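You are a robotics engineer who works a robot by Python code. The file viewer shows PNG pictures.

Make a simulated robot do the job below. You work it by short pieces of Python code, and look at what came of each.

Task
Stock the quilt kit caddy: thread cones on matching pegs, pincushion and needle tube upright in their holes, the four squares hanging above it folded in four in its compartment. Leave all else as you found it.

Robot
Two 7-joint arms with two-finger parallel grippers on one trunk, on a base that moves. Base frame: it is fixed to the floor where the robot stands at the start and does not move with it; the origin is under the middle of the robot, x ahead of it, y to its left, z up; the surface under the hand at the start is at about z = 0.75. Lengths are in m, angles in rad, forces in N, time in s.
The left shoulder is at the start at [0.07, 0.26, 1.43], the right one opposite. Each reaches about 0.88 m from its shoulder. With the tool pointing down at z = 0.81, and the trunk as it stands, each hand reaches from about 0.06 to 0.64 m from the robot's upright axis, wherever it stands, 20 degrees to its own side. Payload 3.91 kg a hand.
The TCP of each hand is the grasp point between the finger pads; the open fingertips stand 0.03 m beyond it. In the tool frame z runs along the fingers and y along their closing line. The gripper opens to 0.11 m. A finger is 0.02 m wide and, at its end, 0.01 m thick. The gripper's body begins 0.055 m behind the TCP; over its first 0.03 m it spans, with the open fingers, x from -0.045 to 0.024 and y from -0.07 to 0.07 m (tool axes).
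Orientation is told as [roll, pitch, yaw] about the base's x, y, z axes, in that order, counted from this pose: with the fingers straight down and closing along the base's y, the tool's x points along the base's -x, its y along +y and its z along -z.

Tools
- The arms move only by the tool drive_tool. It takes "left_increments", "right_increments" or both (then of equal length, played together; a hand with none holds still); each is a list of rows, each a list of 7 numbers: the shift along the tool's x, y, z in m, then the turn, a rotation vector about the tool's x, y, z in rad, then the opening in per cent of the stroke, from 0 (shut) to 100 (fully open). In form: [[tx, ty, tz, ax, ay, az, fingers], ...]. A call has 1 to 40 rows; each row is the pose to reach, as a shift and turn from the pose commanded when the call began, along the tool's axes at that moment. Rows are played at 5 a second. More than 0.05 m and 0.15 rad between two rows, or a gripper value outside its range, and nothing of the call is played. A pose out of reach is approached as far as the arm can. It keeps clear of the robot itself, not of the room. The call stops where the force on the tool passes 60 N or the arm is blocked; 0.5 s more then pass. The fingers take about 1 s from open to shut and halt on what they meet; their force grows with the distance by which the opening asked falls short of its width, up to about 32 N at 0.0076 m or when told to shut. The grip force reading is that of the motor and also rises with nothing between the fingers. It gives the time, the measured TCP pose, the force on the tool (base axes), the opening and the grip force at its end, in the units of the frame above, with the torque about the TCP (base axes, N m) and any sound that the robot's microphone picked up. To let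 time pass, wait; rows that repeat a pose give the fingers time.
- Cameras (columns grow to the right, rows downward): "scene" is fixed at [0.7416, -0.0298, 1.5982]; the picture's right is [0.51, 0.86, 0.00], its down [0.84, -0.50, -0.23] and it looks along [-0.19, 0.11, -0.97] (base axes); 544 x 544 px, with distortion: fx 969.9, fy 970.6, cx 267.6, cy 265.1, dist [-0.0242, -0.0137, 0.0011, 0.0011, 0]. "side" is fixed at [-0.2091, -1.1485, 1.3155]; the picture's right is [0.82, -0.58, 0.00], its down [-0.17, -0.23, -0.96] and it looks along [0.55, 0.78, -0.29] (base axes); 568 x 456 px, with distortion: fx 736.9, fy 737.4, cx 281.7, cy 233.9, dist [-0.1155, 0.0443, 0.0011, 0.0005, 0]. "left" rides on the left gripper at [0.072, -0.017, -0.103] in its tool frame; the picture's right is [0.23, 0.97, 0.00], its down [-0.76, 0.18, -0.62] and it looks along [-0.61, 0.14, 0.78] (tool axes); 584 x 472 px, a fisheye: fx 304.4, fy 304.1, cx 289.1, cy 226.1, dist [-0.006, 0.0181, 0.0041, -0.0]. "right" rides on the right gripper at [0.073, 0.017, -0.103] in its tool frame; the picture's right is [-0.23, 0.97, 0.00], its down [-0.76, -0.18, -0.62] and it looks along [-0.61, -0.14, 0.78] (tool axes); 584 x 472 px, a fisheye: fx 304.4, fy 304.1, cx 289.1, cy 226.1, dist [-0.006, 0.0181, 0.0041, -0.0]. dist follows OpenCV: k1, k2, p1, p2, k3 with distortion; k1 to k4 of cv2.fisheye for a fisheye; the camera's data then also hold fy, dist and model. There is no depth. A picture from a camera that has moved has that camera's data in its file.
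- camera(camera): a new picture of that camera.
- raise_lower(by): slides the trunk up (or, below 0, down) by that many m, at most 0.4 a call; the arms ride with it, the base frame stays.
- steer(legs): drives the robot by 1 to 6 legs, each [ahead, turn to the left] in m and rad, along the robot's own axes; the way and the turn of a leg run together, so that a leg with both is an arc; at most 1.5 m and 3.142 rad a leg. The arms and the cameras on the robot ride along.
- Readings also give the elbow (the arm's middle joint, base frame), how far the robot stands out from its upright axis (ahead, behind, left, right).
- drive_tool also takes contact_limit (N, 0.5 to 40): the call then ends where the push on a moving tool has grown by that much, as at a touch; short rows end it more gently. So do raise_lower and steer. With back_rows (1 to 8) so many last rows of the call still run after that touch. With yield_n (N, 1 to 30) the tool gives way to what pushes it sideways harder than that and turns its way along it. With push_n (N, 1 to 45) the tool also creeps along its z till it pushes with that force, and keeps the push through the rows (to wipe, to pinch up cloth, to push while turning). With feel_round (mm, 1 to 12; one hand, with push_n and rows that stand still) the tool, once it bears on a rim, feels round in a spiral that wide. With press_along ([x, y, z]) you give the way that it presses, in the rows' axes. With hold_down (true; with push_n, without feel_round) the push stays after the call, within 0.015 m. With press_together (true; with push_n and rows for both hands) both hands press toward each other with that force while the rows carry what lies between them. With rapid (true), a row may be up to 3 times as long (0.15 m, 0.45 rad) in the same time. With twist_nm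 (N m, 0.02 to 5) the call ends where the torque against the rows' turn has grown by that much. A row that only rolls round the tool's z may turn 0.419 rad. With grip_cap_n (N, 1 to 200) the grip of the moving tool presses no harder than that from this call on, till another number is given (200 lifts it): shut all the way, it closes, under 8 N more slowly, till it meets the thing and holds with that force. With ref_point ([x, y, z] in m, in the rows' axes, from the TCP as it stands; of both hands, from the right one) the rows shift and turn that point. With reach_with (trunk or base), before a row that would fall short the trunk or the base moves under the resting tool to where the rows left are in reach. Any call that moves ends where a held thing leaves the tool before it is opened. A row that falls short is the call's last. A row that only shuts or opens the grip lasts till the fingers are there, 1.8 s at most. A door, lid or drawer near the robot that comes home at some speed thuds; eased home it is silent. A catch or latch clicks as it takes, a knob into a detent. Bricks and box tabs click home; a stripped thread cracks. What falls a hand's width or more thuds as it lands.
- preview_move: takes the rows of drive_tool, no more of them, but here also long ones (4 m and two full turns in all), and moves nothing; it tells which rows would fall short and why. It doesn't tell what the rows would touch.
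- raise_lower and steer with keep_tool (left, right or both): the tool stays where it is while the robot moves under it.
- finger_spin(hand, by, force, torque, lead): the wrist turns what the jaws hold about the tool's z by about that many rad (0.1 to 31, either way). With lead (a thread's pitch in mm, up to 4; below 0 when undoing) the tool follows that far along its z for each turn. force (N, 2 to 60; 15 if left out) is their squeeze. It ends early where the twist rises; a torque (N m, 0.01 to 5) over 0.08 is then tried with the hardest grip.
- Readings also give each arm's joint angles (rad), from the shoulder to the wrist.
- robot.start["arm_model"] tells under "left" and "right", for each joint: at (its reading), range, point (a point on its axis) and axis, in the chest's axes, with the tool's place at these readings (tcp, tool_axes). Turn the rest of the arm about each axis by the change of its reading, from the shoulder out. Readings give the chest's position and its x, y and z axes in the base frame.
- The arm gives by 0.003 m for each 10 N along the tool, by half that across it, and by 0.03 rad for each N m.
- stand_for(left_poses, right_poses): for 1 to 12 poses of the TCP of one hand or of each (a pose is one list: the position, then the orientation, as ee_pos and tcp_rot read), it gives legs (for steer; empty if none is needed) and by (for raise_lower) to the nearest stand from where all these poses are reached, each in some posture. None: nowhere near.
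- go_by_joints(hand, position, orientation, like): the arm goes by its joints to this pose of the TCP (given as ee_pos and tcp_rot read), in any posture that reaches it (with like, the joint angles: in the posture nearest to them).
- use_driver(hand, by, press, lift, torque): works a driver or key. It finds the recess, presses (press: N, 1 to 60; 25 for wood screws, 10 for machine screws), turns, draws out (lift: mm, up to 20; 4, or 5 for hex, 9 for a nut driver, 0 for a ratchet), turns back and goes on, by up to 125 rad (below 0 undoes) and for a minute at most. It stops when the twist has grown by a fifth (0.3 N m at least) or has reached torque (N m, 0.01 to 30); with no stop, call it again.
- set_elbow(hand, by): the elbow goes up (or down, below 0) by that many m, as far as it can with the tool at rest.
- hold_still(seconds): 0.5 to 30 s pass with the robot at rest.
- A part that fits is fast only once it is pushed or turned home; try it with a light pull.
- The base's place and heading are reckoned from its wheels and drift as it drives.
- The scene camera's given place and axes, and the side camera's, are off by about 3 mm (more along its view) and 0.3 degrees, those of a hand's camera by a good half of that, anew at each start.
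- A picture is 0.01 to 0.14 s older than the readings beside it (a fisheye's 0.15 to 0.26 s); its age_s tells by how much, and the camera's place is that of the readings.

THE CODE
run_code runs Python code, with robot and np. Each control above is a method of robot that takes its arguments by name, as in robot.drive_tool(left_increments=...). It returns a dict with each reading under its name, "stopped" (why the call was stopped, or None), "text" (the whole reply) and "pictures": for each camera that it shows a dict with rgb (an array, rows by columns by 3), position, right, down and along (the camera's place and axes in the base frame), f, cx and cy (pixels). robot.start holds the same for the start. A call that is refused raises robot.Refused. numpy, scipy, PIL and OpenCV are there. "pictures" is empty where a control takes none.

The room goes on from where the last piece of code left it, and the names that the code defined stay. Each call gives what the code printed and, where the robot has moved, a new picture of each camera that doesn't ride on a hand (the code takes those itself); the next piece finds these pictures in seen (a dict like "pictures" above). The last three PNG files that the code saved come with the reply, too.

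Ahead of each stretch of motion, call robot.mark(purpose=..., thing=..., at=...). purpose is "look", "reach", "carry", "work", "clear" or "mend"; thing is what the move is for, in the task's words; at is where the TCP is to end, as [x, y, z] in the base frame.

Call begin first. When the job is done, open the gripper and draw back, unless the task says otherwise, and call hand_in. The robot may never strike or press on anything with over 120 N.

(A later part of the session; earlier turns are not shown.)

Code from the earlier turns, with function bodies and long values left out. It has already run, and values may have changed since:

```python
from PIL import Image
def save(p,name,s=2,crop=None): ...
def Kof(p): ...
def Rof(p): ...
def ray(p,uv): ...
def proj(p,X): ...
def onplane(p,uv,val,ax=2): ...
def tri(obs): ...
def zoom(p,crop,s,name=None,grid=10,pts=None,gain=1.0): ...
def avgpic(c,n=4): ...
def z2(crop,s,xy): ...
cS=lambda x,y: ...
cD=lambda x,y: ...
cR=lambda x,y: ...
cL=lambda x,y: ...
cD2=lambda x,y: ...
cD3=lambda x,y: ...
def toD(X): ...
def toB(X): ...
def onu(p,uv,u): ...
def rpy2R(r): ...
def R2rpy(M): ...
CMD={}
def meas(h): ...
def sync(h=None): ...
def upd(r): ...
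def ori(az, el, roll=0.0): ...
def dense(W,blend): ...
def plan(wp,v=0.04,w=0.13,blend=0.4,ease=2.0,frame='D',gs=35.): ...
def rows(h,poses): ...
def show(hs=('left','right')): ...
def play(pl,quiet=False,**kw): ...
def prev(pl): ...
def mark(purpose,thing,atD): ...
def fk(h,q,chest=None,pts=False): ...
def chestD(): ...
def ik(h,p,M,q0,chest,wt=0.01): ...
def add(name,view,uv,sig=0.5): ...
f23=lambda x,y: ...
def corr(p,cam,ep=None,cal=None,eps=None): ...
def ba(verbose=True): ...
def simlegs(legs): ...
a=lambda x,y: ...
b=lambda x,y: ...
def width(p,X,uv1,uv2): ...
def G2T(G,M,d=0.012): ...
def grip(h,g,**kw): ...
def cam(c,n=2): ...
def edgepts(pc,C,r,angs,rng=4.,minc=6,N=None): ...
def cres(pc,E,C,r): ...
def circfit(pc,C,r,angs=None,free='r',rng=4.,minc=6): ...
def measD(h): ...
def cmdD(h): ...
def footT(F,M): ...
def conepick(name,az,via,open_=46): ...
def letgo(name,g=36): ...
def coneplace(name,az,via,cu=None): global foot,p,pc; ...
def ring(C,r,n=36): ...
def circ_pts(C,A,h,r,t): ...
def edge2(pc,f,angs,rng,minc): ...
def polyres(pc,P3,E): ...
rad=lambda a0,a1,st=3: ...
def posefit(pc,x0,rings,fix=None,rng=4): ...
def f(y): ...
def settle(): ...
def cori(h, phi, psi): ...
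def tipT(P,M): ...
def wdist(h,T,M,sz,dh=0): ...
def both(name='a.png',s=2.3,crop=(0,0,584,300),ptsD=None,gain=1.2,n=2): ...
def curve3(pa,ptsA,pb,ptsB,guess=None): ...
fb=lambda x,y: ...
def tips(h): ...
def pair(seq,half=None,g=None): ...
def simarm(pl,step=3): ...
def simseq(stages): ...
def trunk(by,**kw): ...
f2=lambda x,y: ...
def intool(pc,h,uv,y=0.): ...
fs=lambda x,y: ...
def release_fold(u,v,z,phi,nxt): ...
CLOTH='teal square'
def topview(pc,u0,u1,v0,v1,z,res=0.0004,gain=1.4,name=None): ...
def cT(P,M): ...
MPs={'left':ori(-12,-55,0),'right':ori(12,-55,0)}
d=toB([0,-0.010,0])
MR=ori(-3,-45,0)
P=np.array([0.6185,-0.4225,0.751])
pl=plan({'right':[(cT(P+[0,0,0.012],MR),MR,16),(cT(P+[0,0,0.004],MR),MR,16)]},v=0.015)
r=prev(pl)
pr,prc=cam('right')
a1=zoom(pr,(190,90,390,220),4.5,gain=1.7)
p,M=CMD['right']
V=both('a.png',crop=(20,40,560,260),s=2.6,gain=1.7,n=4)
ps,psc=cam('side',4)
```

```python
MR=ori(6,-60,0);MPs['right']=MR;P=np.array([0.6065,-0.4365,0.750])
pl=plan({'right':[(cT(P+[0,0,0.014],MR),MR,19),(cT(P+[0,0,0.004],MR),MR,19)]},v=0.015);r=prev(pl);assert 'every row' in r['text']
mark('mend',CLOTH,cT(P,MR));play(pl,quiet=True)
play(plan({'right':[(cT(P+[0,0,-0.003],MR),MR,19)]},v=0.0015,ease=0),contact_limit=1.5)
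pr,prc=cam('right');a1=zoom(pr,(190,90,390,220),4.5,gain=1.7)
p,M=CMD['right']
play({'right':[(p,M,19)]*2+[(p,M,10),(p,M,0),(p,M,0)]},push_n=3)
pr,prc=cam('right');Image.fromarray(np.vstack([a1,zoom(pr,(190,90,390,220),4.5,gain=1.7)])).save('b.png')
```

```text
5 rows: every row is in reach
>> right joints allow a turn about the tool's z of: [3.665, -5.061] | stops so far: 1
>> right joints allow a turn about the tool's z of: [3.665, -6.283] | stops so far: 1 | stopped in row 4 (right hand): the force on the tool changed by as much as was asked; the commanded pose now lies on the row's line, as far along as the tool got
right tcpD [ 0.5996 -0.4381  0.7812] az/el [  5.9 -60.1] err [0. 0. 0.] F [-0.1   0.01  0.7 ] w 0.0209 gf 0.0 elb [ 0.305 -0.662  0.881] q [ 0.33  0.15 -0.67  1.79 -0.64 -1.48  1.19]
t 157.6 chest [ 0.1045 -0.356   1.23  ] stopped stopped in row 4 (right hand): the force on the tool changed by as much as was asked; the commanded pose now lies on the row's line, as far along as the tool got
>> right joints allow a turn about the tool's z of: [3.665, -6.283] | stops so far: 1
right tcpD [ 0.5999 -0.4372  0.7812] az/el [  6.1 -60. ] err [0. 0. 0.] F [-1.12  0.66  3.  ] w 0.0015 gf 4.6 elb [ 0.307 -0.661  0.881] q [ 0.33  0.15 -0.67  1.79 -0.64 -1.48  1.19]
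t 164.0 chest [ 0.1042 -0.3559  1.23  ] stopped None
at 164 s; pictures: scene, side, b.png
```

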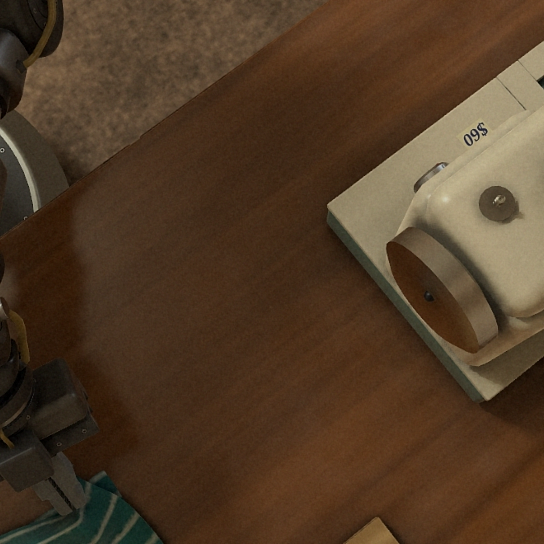

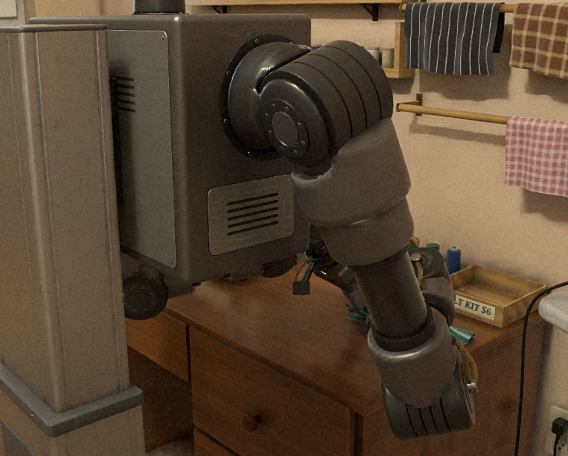

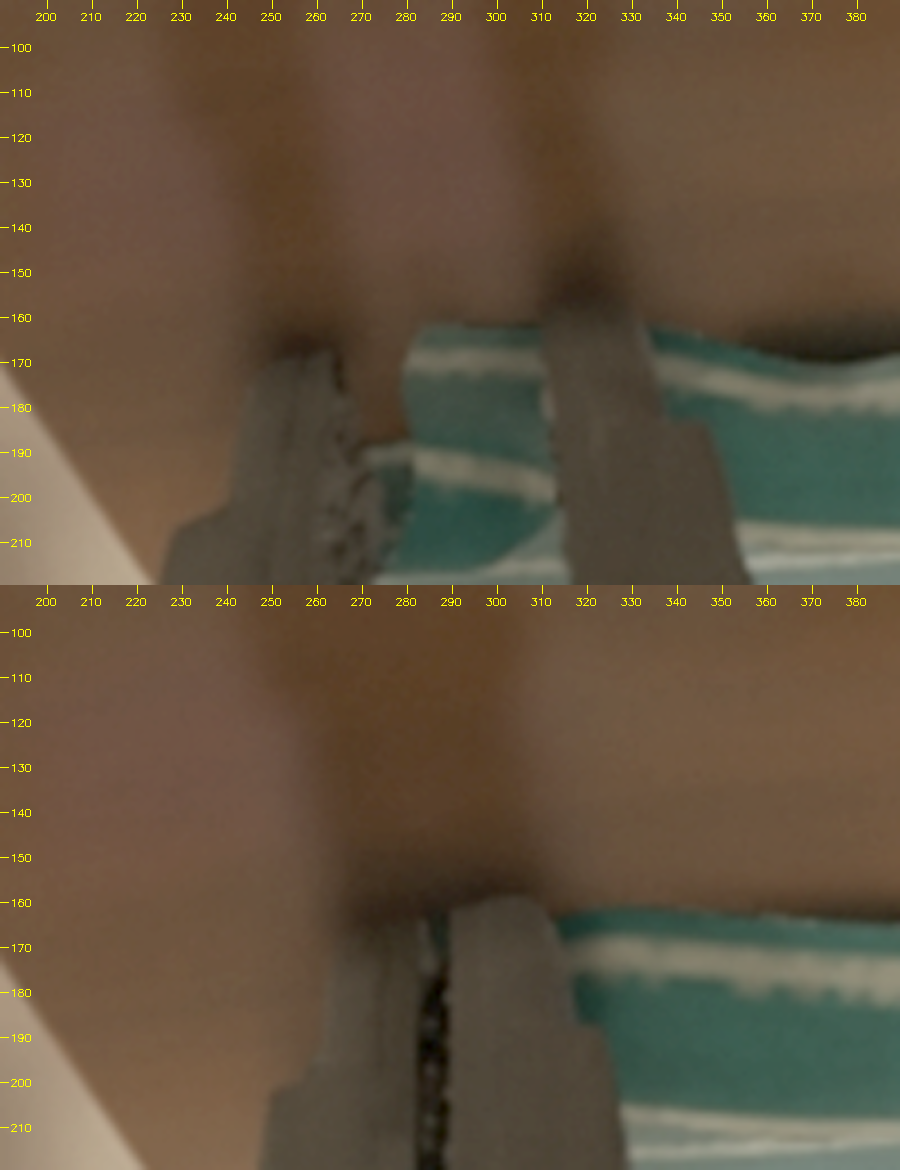

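```python
ML_=MPs['left'];MR2=ori(10,-52,0)
wp={'left':[(cT([0.655,-0.267,0.80],ML_),ML_,0),(cT([0.735,-0.265,0.845],ML_),ML_,0)],
    'right':[(cT([0.63,-0.444,0.795],MR),MR,0),(cT([0.727,-0.452,0.85],MR2),MR2,0)]}
pl=plan(wp,v=0.02);r=prev(pl);assert 'every row' in r['text']
mark('mend',CLOTH,wp['right'][-1][0]);play(pl);settle()
V=both('a.png',crop=(20,0,584,260),s=2.4,gain=1.7,n=3);ps,psc=cam('side',4)
```

```text
10 rows: every row is in reach
>> left joints allow a turn about the tool's z of: [5.934, -2.269] | right joints allow a turn about the tool's z of: [3.491, -5.934] | stops so far: 1
left tcpD [ 0.7255 -0.2622  0.8726] az/el [-12.1 -55.1] err [ 0.   0.7 -2.1] F [-0.4   0.05  0.3 ] w 0.0015 gf 32.1 elb [ 0.361 -0.132  0.895] q [ 0.41 -0.04 -0.38  1.72  0.24 -1.52 -0.  ]
right tcpD [ 0.716  -0.4538  0.8785] az/el [  9.7 -52.2] err [ 0.2  0.2 -0.7] F [-0.3   0.75 -0.1 ] w 0.0015 gf 4.8 elb [ 0.372 -0.622  0.912] q [ 0.5   0.02 -0.39  1.66 -0.7  -1.45  0.92]
t 166.5 chest [ 0.1046 -0.3559  1.23  ] stopped None
at 167 s; pictures: scene, side, a.png
```

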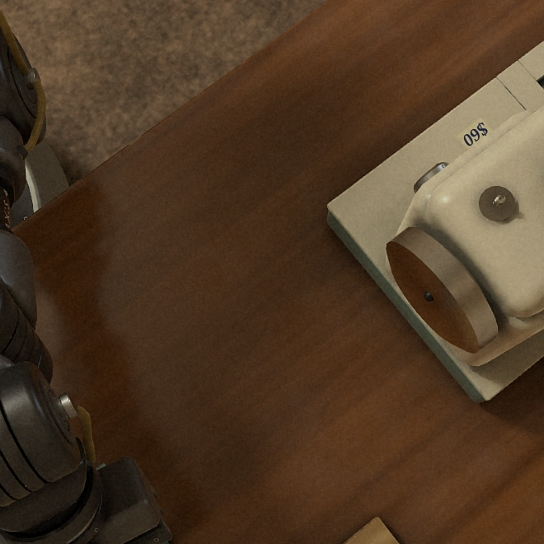

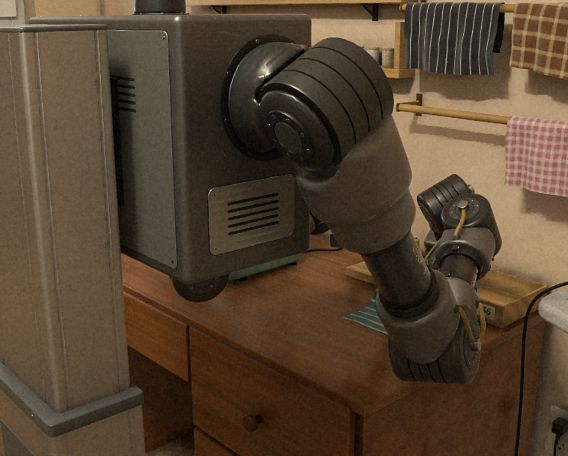

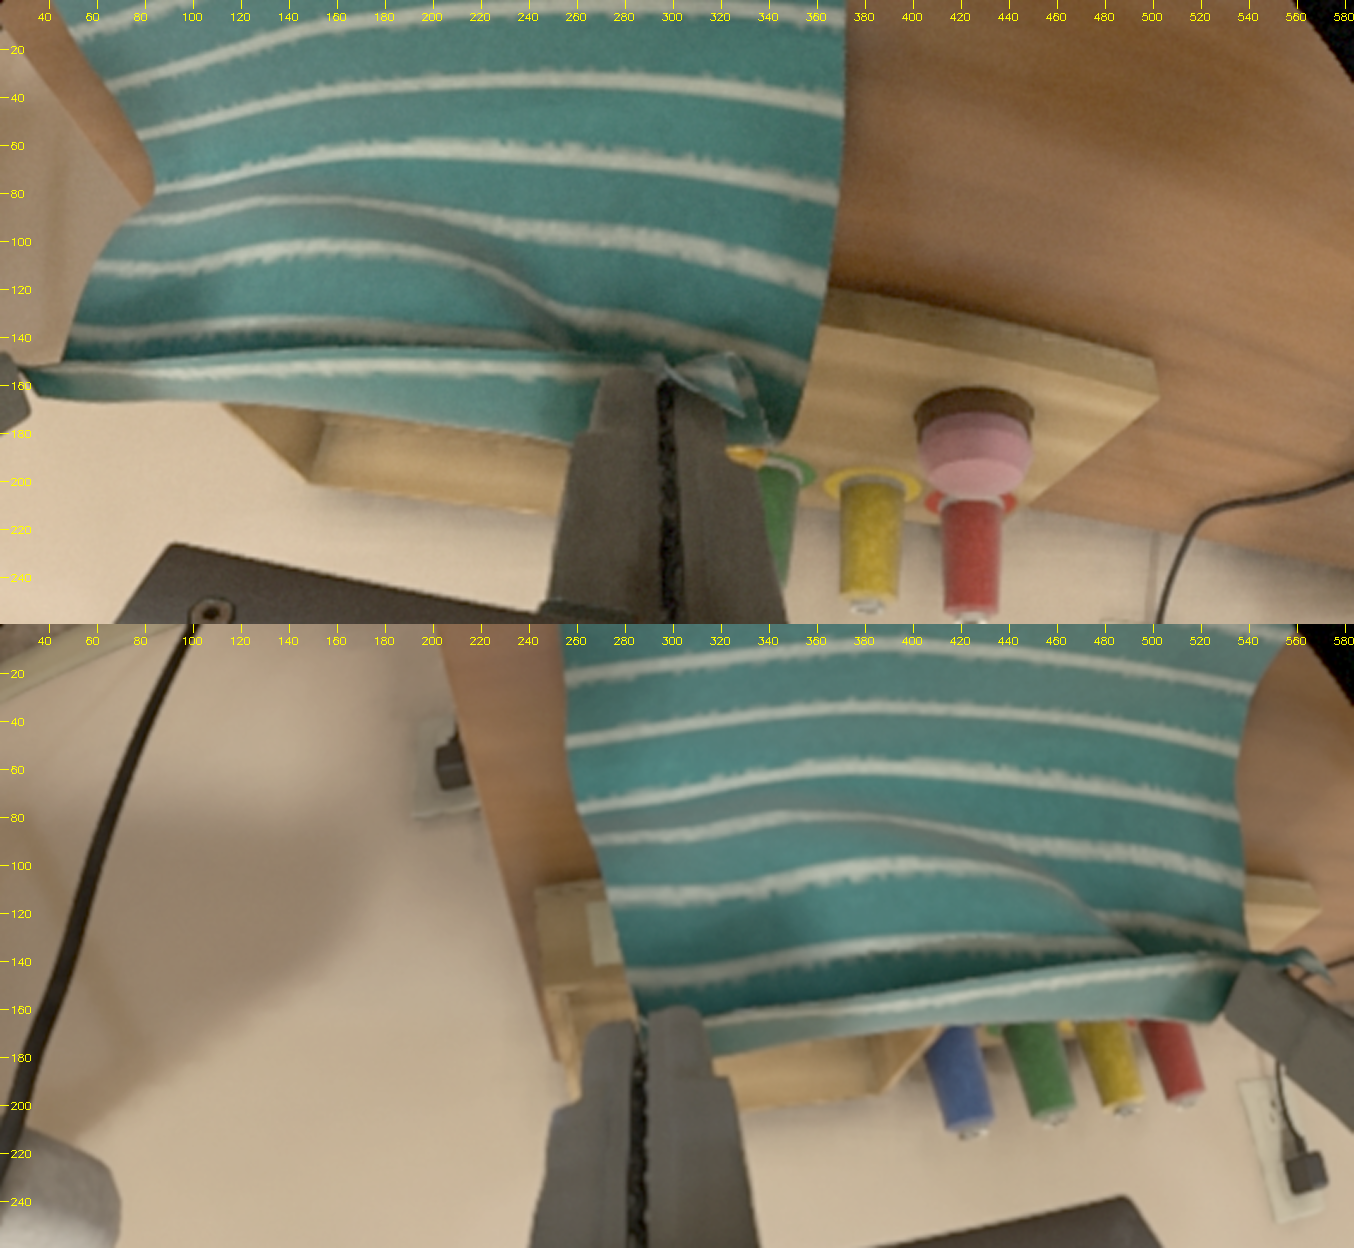

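```python
wp={'left':[(cT([0.69,-0.265,0.815],ML_),ML_,0),(cT([0.655,-0.265,0.772],ML_),ML_,0)],
    'right':[(cT([0.68,-0.452,0.82],MR2),MR2,0),(cT([0.641,-0.452,0.772],MR2),MR2,0)]}
pl=plan(wp,v=0.02);r=prev(pl);assert 'every row' in r['text']
mark('mend',CLOTH,wp['right'][-1][0]);play(pl);settle()
V=both('a.png',crop=(20,40,584,260),s=2.4,gain=1.7,n=3);pS,pSc=cam('scene',3)
Image.fromarray(np.vstack([topview(c_,0.60,0.70,-0.49,-0.20,0.7515,res=0.00025,gain=1.7) for c_ in (V['right'],V['left'],pSc)])).save('b.png')
```

```text
8 rows: every row is in reach
>> left joints allow a turn about the tool's z of: [5.934, -1.396] | right joints allow a turn about the tool's z of: [2.967, -6.109] | stops so far: 1
left tcpD [ 0.6455 -0.263   0.7993] az/el [-12.1 -55.1] err [ 0.2 -0.  -2.4] F [-0.06  0.31  0.4 ] w 0.0015 gf 32.1 elb [ 0.287 -0.088  0.864] q [ 0.2   0.08 -0.55  1.83  0.3  -1.39  0.1 ]
right tcpD [ 0.6294 -0.4541  0.8003] az/el [  9.7 -52.2] err [-0.4 -0.2 -0.9] F [-0.2   0.73 -0.1 ] w 0.0015 gf 4.6 elb [ 0.33  -0.712  0.902] q [ 0.42  0.29 -0.82  1.82 -0.48 -1.33  1.15]
t 169.5 chest [ 0.1047 -0.356   1.2299] stopped None
at 170 s; pictures: scene, side, a.png, b.png
```

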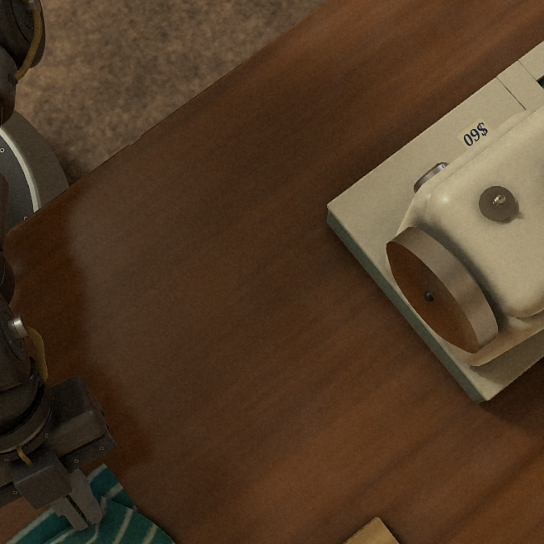

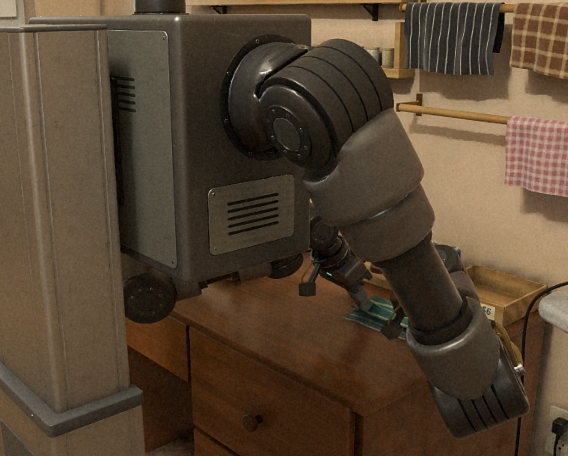

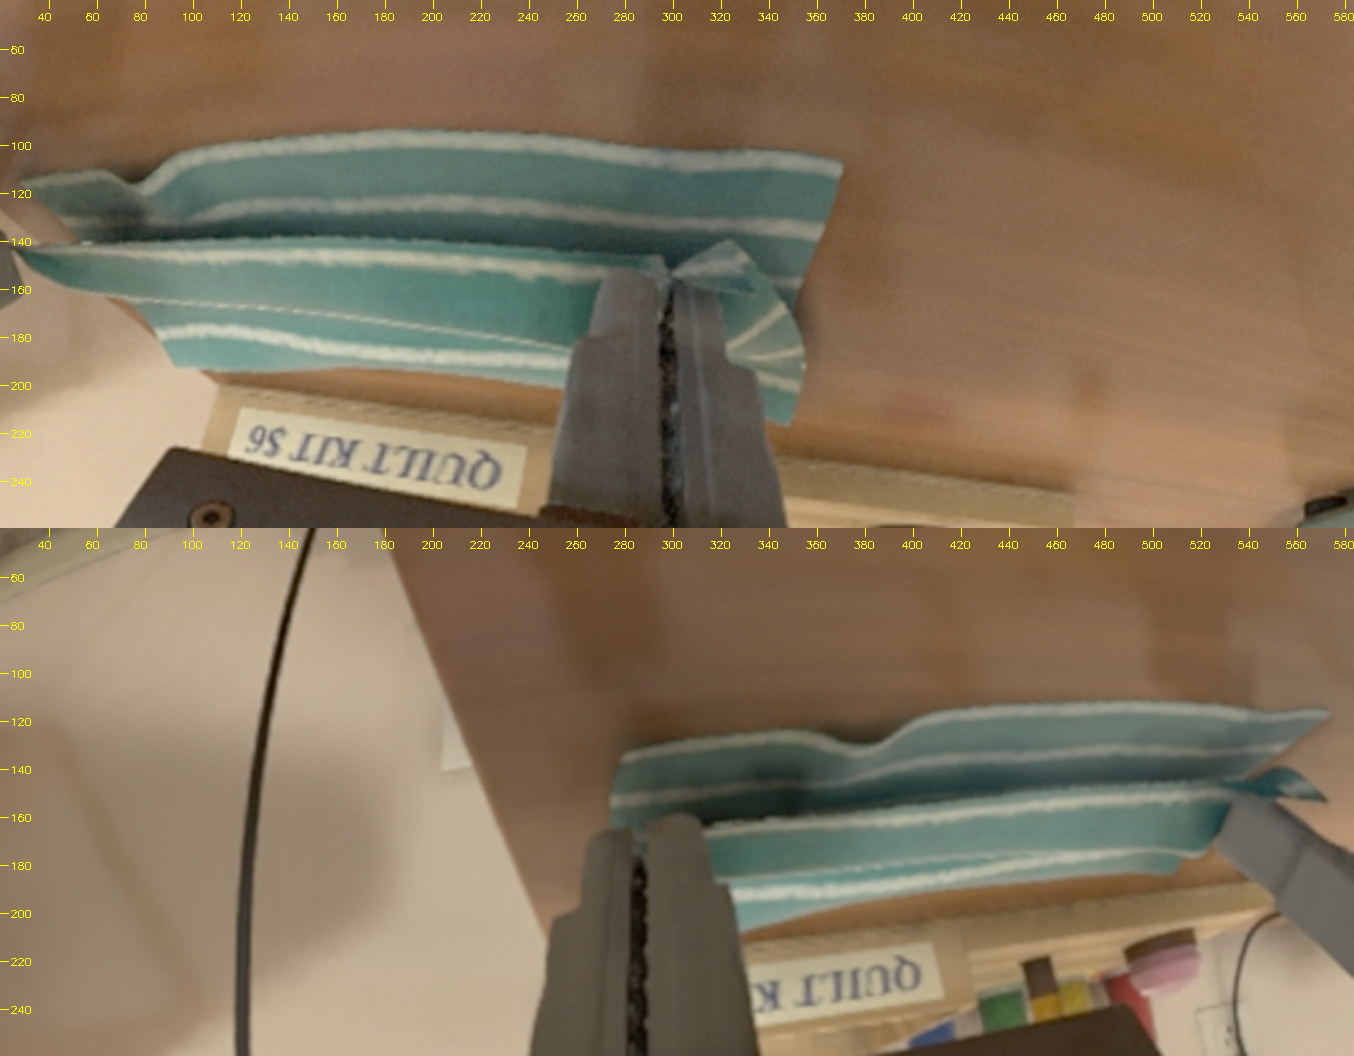

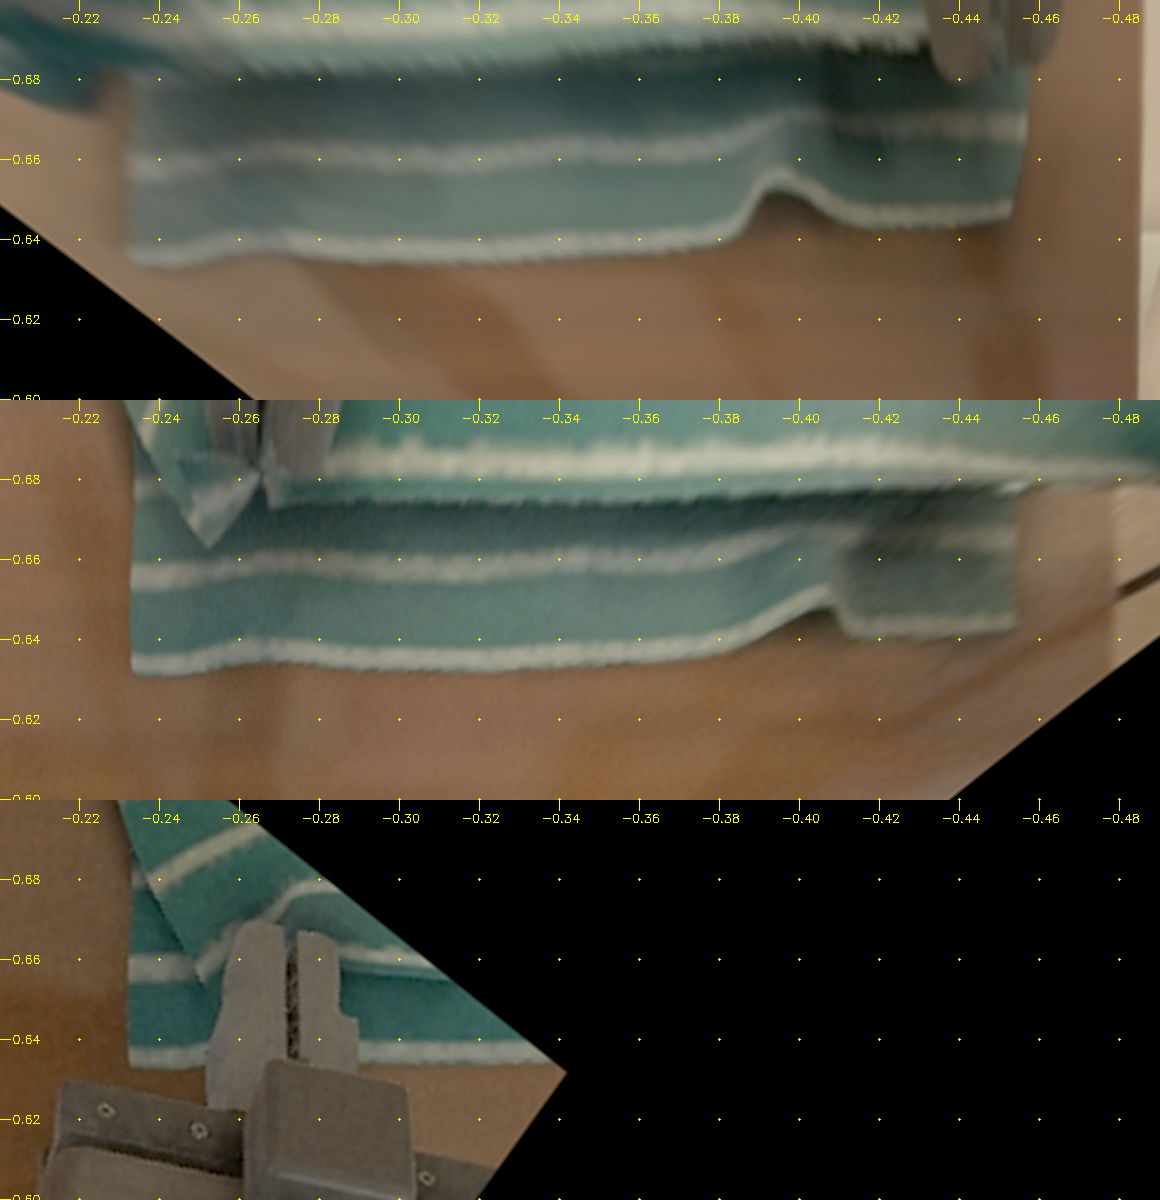

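```python
wp={'left':[(cT([0.641,-0.265,0.7585],ML_),ML_,0)],'right':[(cT([0.641,-0.4525,0.757],MR2),MR2,0)]}
mark('mend',CLOTH,wp['right'][-1][0]);play(plan(wp,v=0.01),quiet=True)
pl={}
for h,s,g in(('left',0.013,26),('right',0.0,14)):
    p,M=CMD[h];d=toB([0,s,0]);pl[h]=[(p+d*t,M,g*t) for t in(0.3,0.6,1.0,1.0)]
mark('clear',CLOTH,cT([0.63,-0.45,0.79],MR2));play(pl,quiet=True)
MV=ori(0,-90,0);ML=cori('left',-25,25)
wp={'left':[(cT([0.635,-0.25,0.79],ML_),ML_,26),((0.64,-0.2,0.90),ori(-20,-38,45),35),((0.68,-0.17,0.97),ML,45)],
    'right':[(cT([0.638,-0.4525,0.785],MR2),MR2,20),((0.66,-0.445,0.825),ori(4,-75,0),30),((0.69,-0.44,0.82),MV,33)]}
pl=plan(wp,v=0.04);r=prev(pl)
if 'every row' in r['text']:
    mark('reach',CLOTH,(0.69,-0.44,0.82));play(pl)
    V=both('a.png',crop=(0,0,584,260),s=2.3,gain=1.5,n=3);pS,pSc=cam('scene',3)
    Image.fromarray(np.vstack([topview(c_,0.60,0.77,-0.49,-0.20,0.753,res=0.0003,gain=1.7) for c_ in (V['right'],V['left'],pSc)])).save('b.png')
```

```text
>> left joints allow a turn about the tool's z of: [5.934, -1.222] | right joints allow a turn about the tool's z of: [2.793, -5.934] | stops so far: 1
>> left joints allow a turn about the tool's z of: [5.934, -1.222] | right joints allow a turn about the tool's z of: [2.793, -5.934] | stops so far: 1
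16 rows: every row is in reach
>> left joints allow a turn about the tool's z of: [2.618, -3.491] | right joints allow a turn about the tool's z of: [3.665, -0.175] | stops so far: 1
left tcpD [ 0.6803 -0.1694  0.9672] az/el [-26.9 -22.6] err [ 0.3  0.6 -2.8] F [-0.44  0.46  0.4 ] w 0.0479 gf 0.1 elb [ 0.309 -0.041  0.877] q [ 0.25  0.15  0.19  2.12 -1.16 -0.86 -0.5 ]
right tcpD [ 0.6898 -0.4403  0.8189] az/el [-116.8  -89.7] err [-0.1 -0.4 -1.1] F [-0.37  0.25  0.1 ] w 0.0357 gf 0.1 elb [ 0.402 -0.534  0.947] q [ 0.61 -0.23 -0.22  1.23 -0.2  -1.88  0.48]
t 176.9 chest [ 0.1045 -0.3561  1.2304] stopped None
at 177 s; pictures: scene, side, a.png, b.png
```

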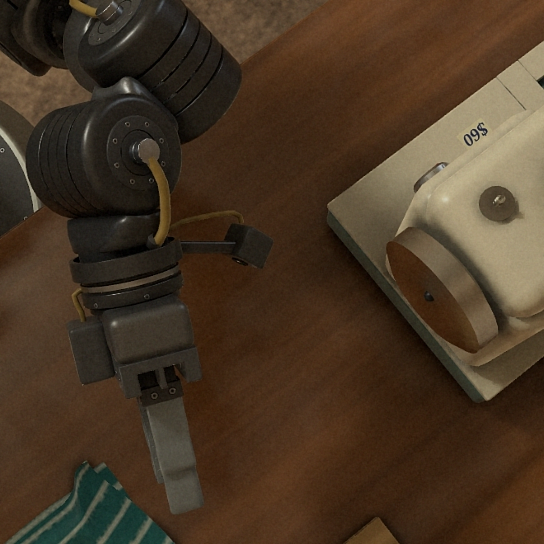

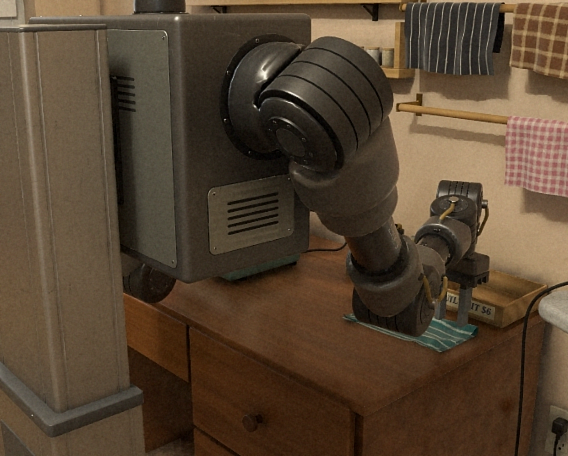

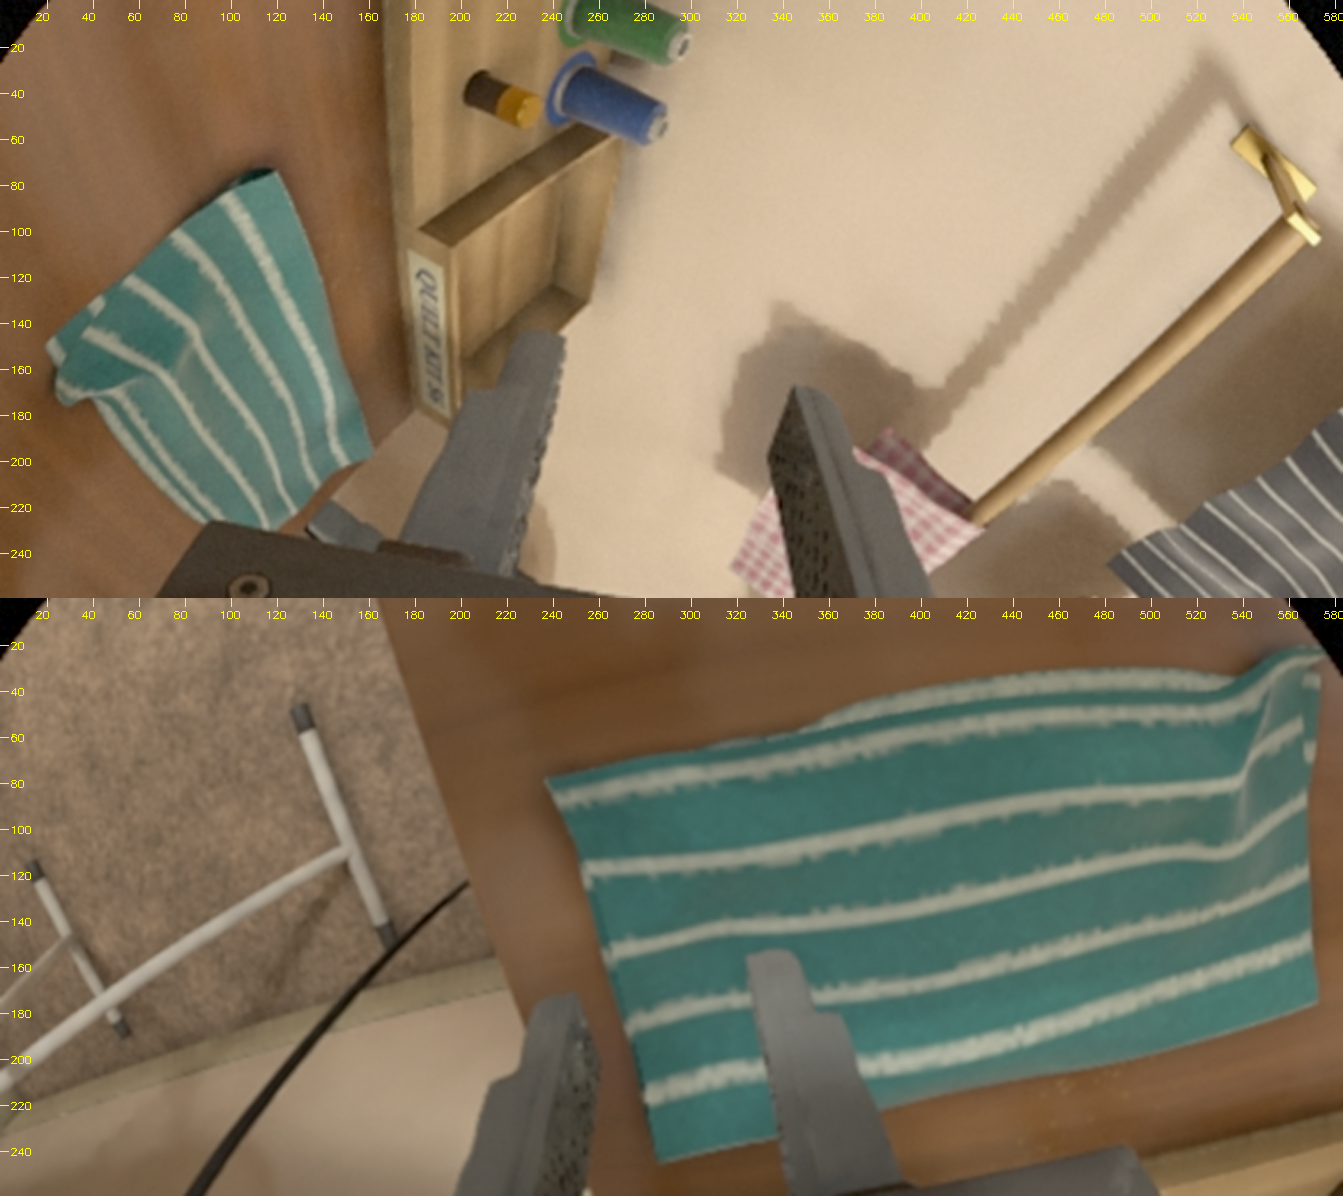

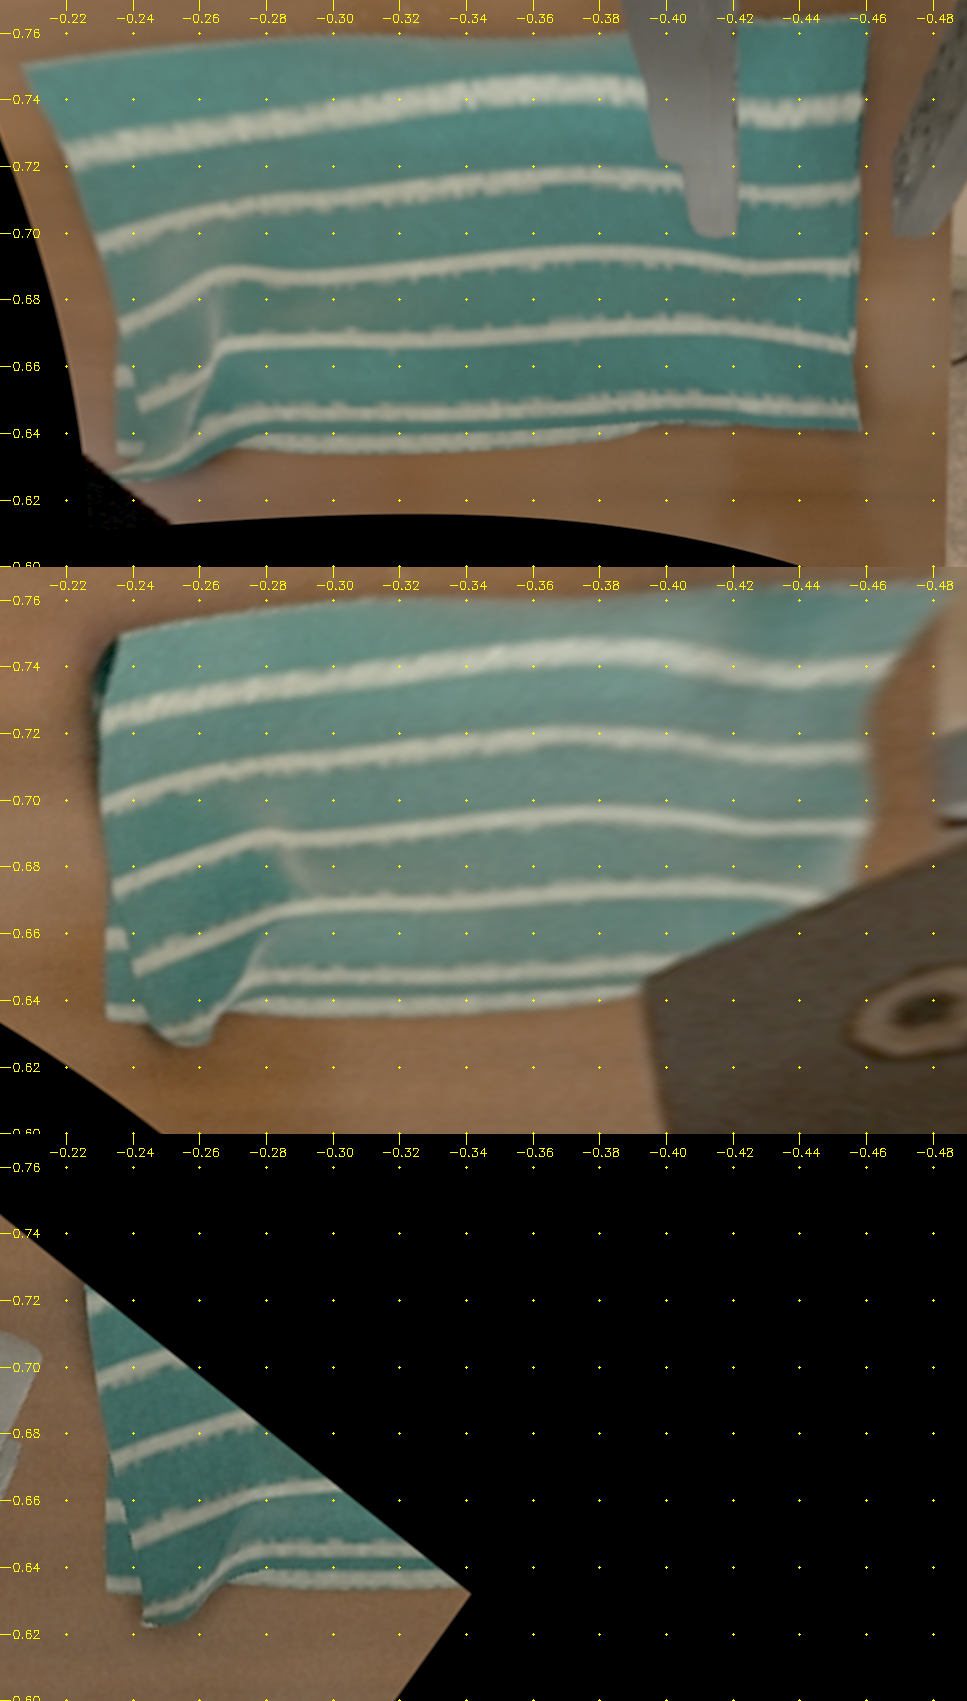

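```python
def tipM(P,M): return tipT(P,M)
def endpinch(u,v,g=33):
    mark('reach',CLOTH,(u,v,0.781))
    pl=plan({'right':[((u,v,0.787),MV,g)]},v=0.02);r=prev(pl);assert 'every row' in r['text'];play(pl,quiet=True)
    play(plan({'right':[((u,v,0.777),MV,g)]},v=0.002,ease=0),contact_limit=2,quiet=True)
    pr,prc=cam('right');a1=zoom(pr,(190,70,410,220),4,gain=1.6)
    p,M=CMD['right']
    play({'right':[(p,M,g)]*2+[(p,M,g*0.6),(p,M,g*0.25),(p,M,0),(p,M,0)]},push_n=4)
    pr,prc=cam('right');Image.fromarray(np.vstack([a1,zoom(pr,(190,70,410,220),4,gain=1.6)])).save('b.png')
endpinch(0.696,-0.4425)
def RT(u,v,z,phi,g=0): M=cori('right',phi,0);return (tipT((u,v,z),M),M,g)
wp={'right':[((0.695,-0.425,0.84),ori(0,-78,-20),0),RT(0.73,-0.395,0.94,-48),RT(0.77,-0.392,1.015,-25)]}
pl=plan(wp,v=0.03);r=prev(pl);simarm(pl)
```

```text
4 rows: every row is in reach
>> right joints allow a turn about the tool's z of: [2.967, -0.698] | stops so far: 1
>> right joints allow a turn about the tool's z of: [2.793, -4.887] | stops so far: 1 | stopped in row 5 (right hand): the force on the tool changed by as much as was asked; the commanded pose now lies on the row's line, as far along as the tool got
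>> right joints allow a turn about the tool's z of: [2.618, -4.887] | stops so far: 1
right tcpD [ 0.6956 -0.4424  0.7817] az/el [ -0.2 -89.9] err [0. 0. 0.] F [0.35 1.06 4.1 ] w 0.0019 gf 18.1 elb [ 0.402 -0.541  0.946] q [ 0.61 -0.22 -0.24  1.11 -0.2  -1.75  0.47]
t 181.8 chest [ 0.1042 -0.3557  1.2304] stopped None
18 rows: every row is in reach
right 2 tcp [ 0.695 -0.431  0.818] wr [ 0.67  -0.43   1.007] el [ 0.39 -0.54  0.94] [ 0.57 -0.21 -0.28  1.3  -0.3  -1.78  0.38] 0.0
right 5 tcp [ 0.698 -0.42   0.863] wr [ 0.642 -0.409  1.044] el [ 0.39 -0.55  0.94] [ 0.58 -0.18 -0.37  1.44 -0.44 -1.81  0.23] 0.0
right 8 tcp [ 0.702 -0.411  0.898] wr [ 0.618 -0.395  1.068] el [ 0.4  -0.56  0.94] [ 0.6  -0.15 -0.45  1.54 -0.59 -1.8   0.08] 0.0
right 11 tcp [ 0.707 -0.402  0.934] wr [ 0.596 -0.391  1.088] el [ 0.41 -0.57  0.95] [ 0.63 -0.11 -0.51  1.63 -0.73 -1.76 -0.09] 0.0
right 14 tcp [ 0.722 -0.394  0.986] wr [ 0.576 -0.394  1.107] el [ 0.44 -0.61  0.97] [ 0.76  0.01 -0.69  1.73 -0.82 -1.63 -0.09] 0.0
right 17 tcp [ 0.743 -0.392  1.028] wr [ 0.571 -0.392  1.108] el [ 0.5  -0.68  1.06] [ 1.08  0.2  -1.18  1.76 -0.66 -1.51  0.26] 0.0
at 182 s; pictures: scene, side, b.png
```

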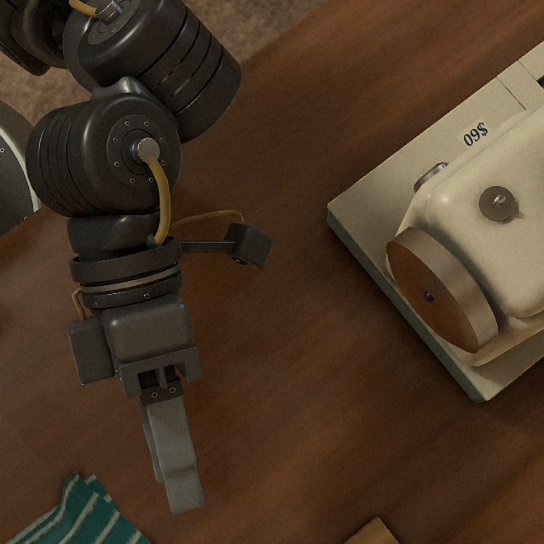

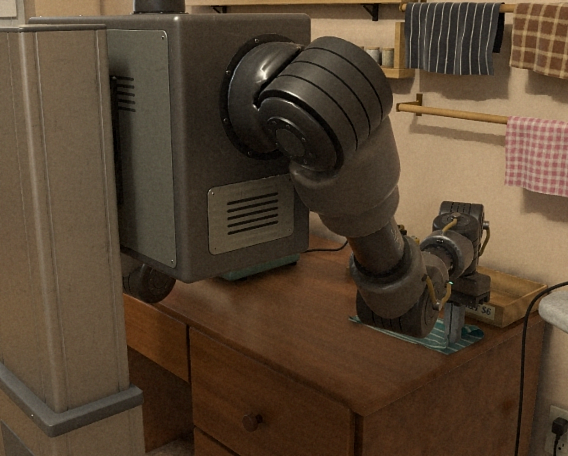

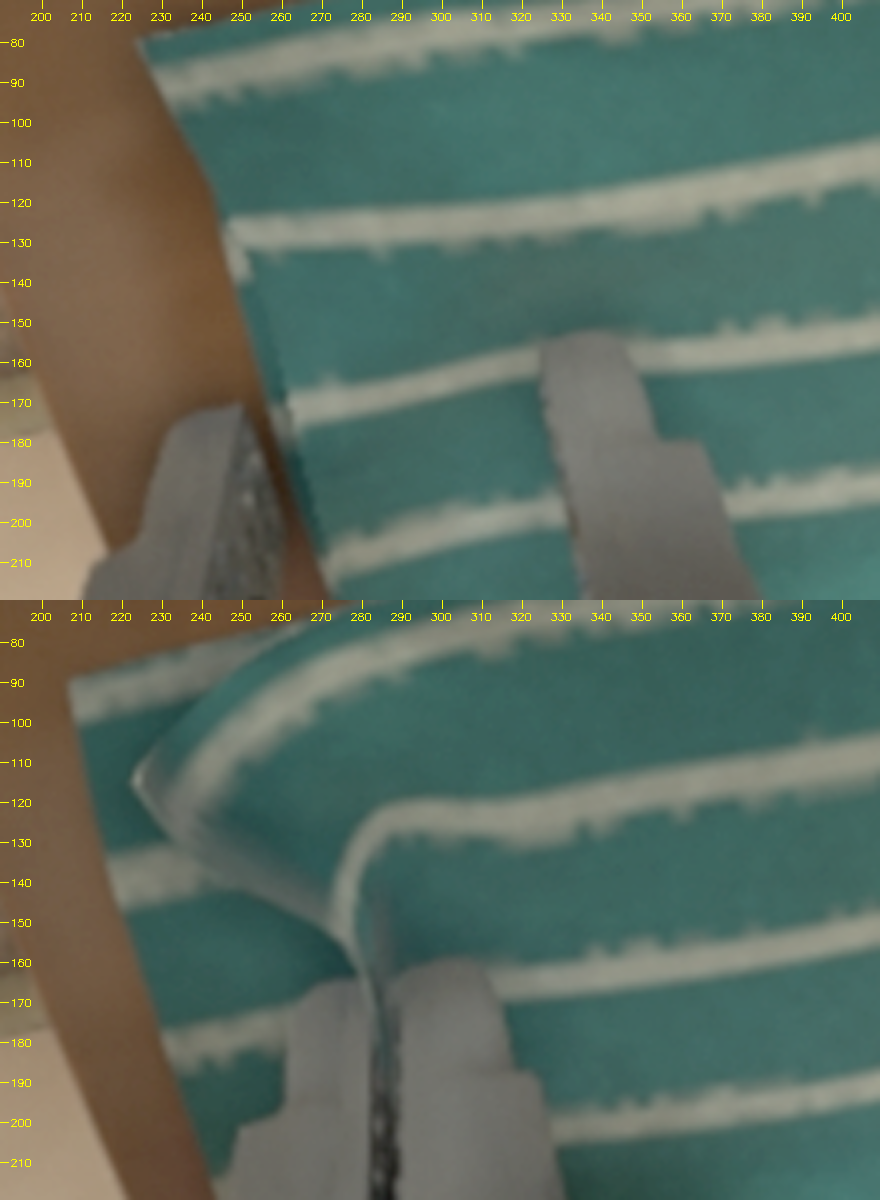

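```python
p,M=cmdD('right');mark('carry',CLOTH,p+[0,0,0.02])
play(plan({'right':[(p+[0,0.004,0.02],MV,0)]},v=0.01));
V=both('a.png',crop=(0,0,584,260),s=2.3,gain=1.5,n=3)
```

```text
>> right joints allow a turn about the tool's z of: [3.316, -0.349] | stops so far: 1
right tcpD [ 0.6957 -0.4388  0.7997] az/el [-90.2 -89.9] err [ 0.1 -0.4 -2. ] F [-0.26  0.34 -0.1 ] w 0.0019 gf 17.5 elb [ 0.405 -0.536  0.949] q [ 0.62 -0.23 -0.24  1.15 -0.19 -1.81  0.47]
t 183.3 chest [ 0.1046 -0.3558  1.2304] stopped None
at 183 s; pictures: scene, side, a.png
```

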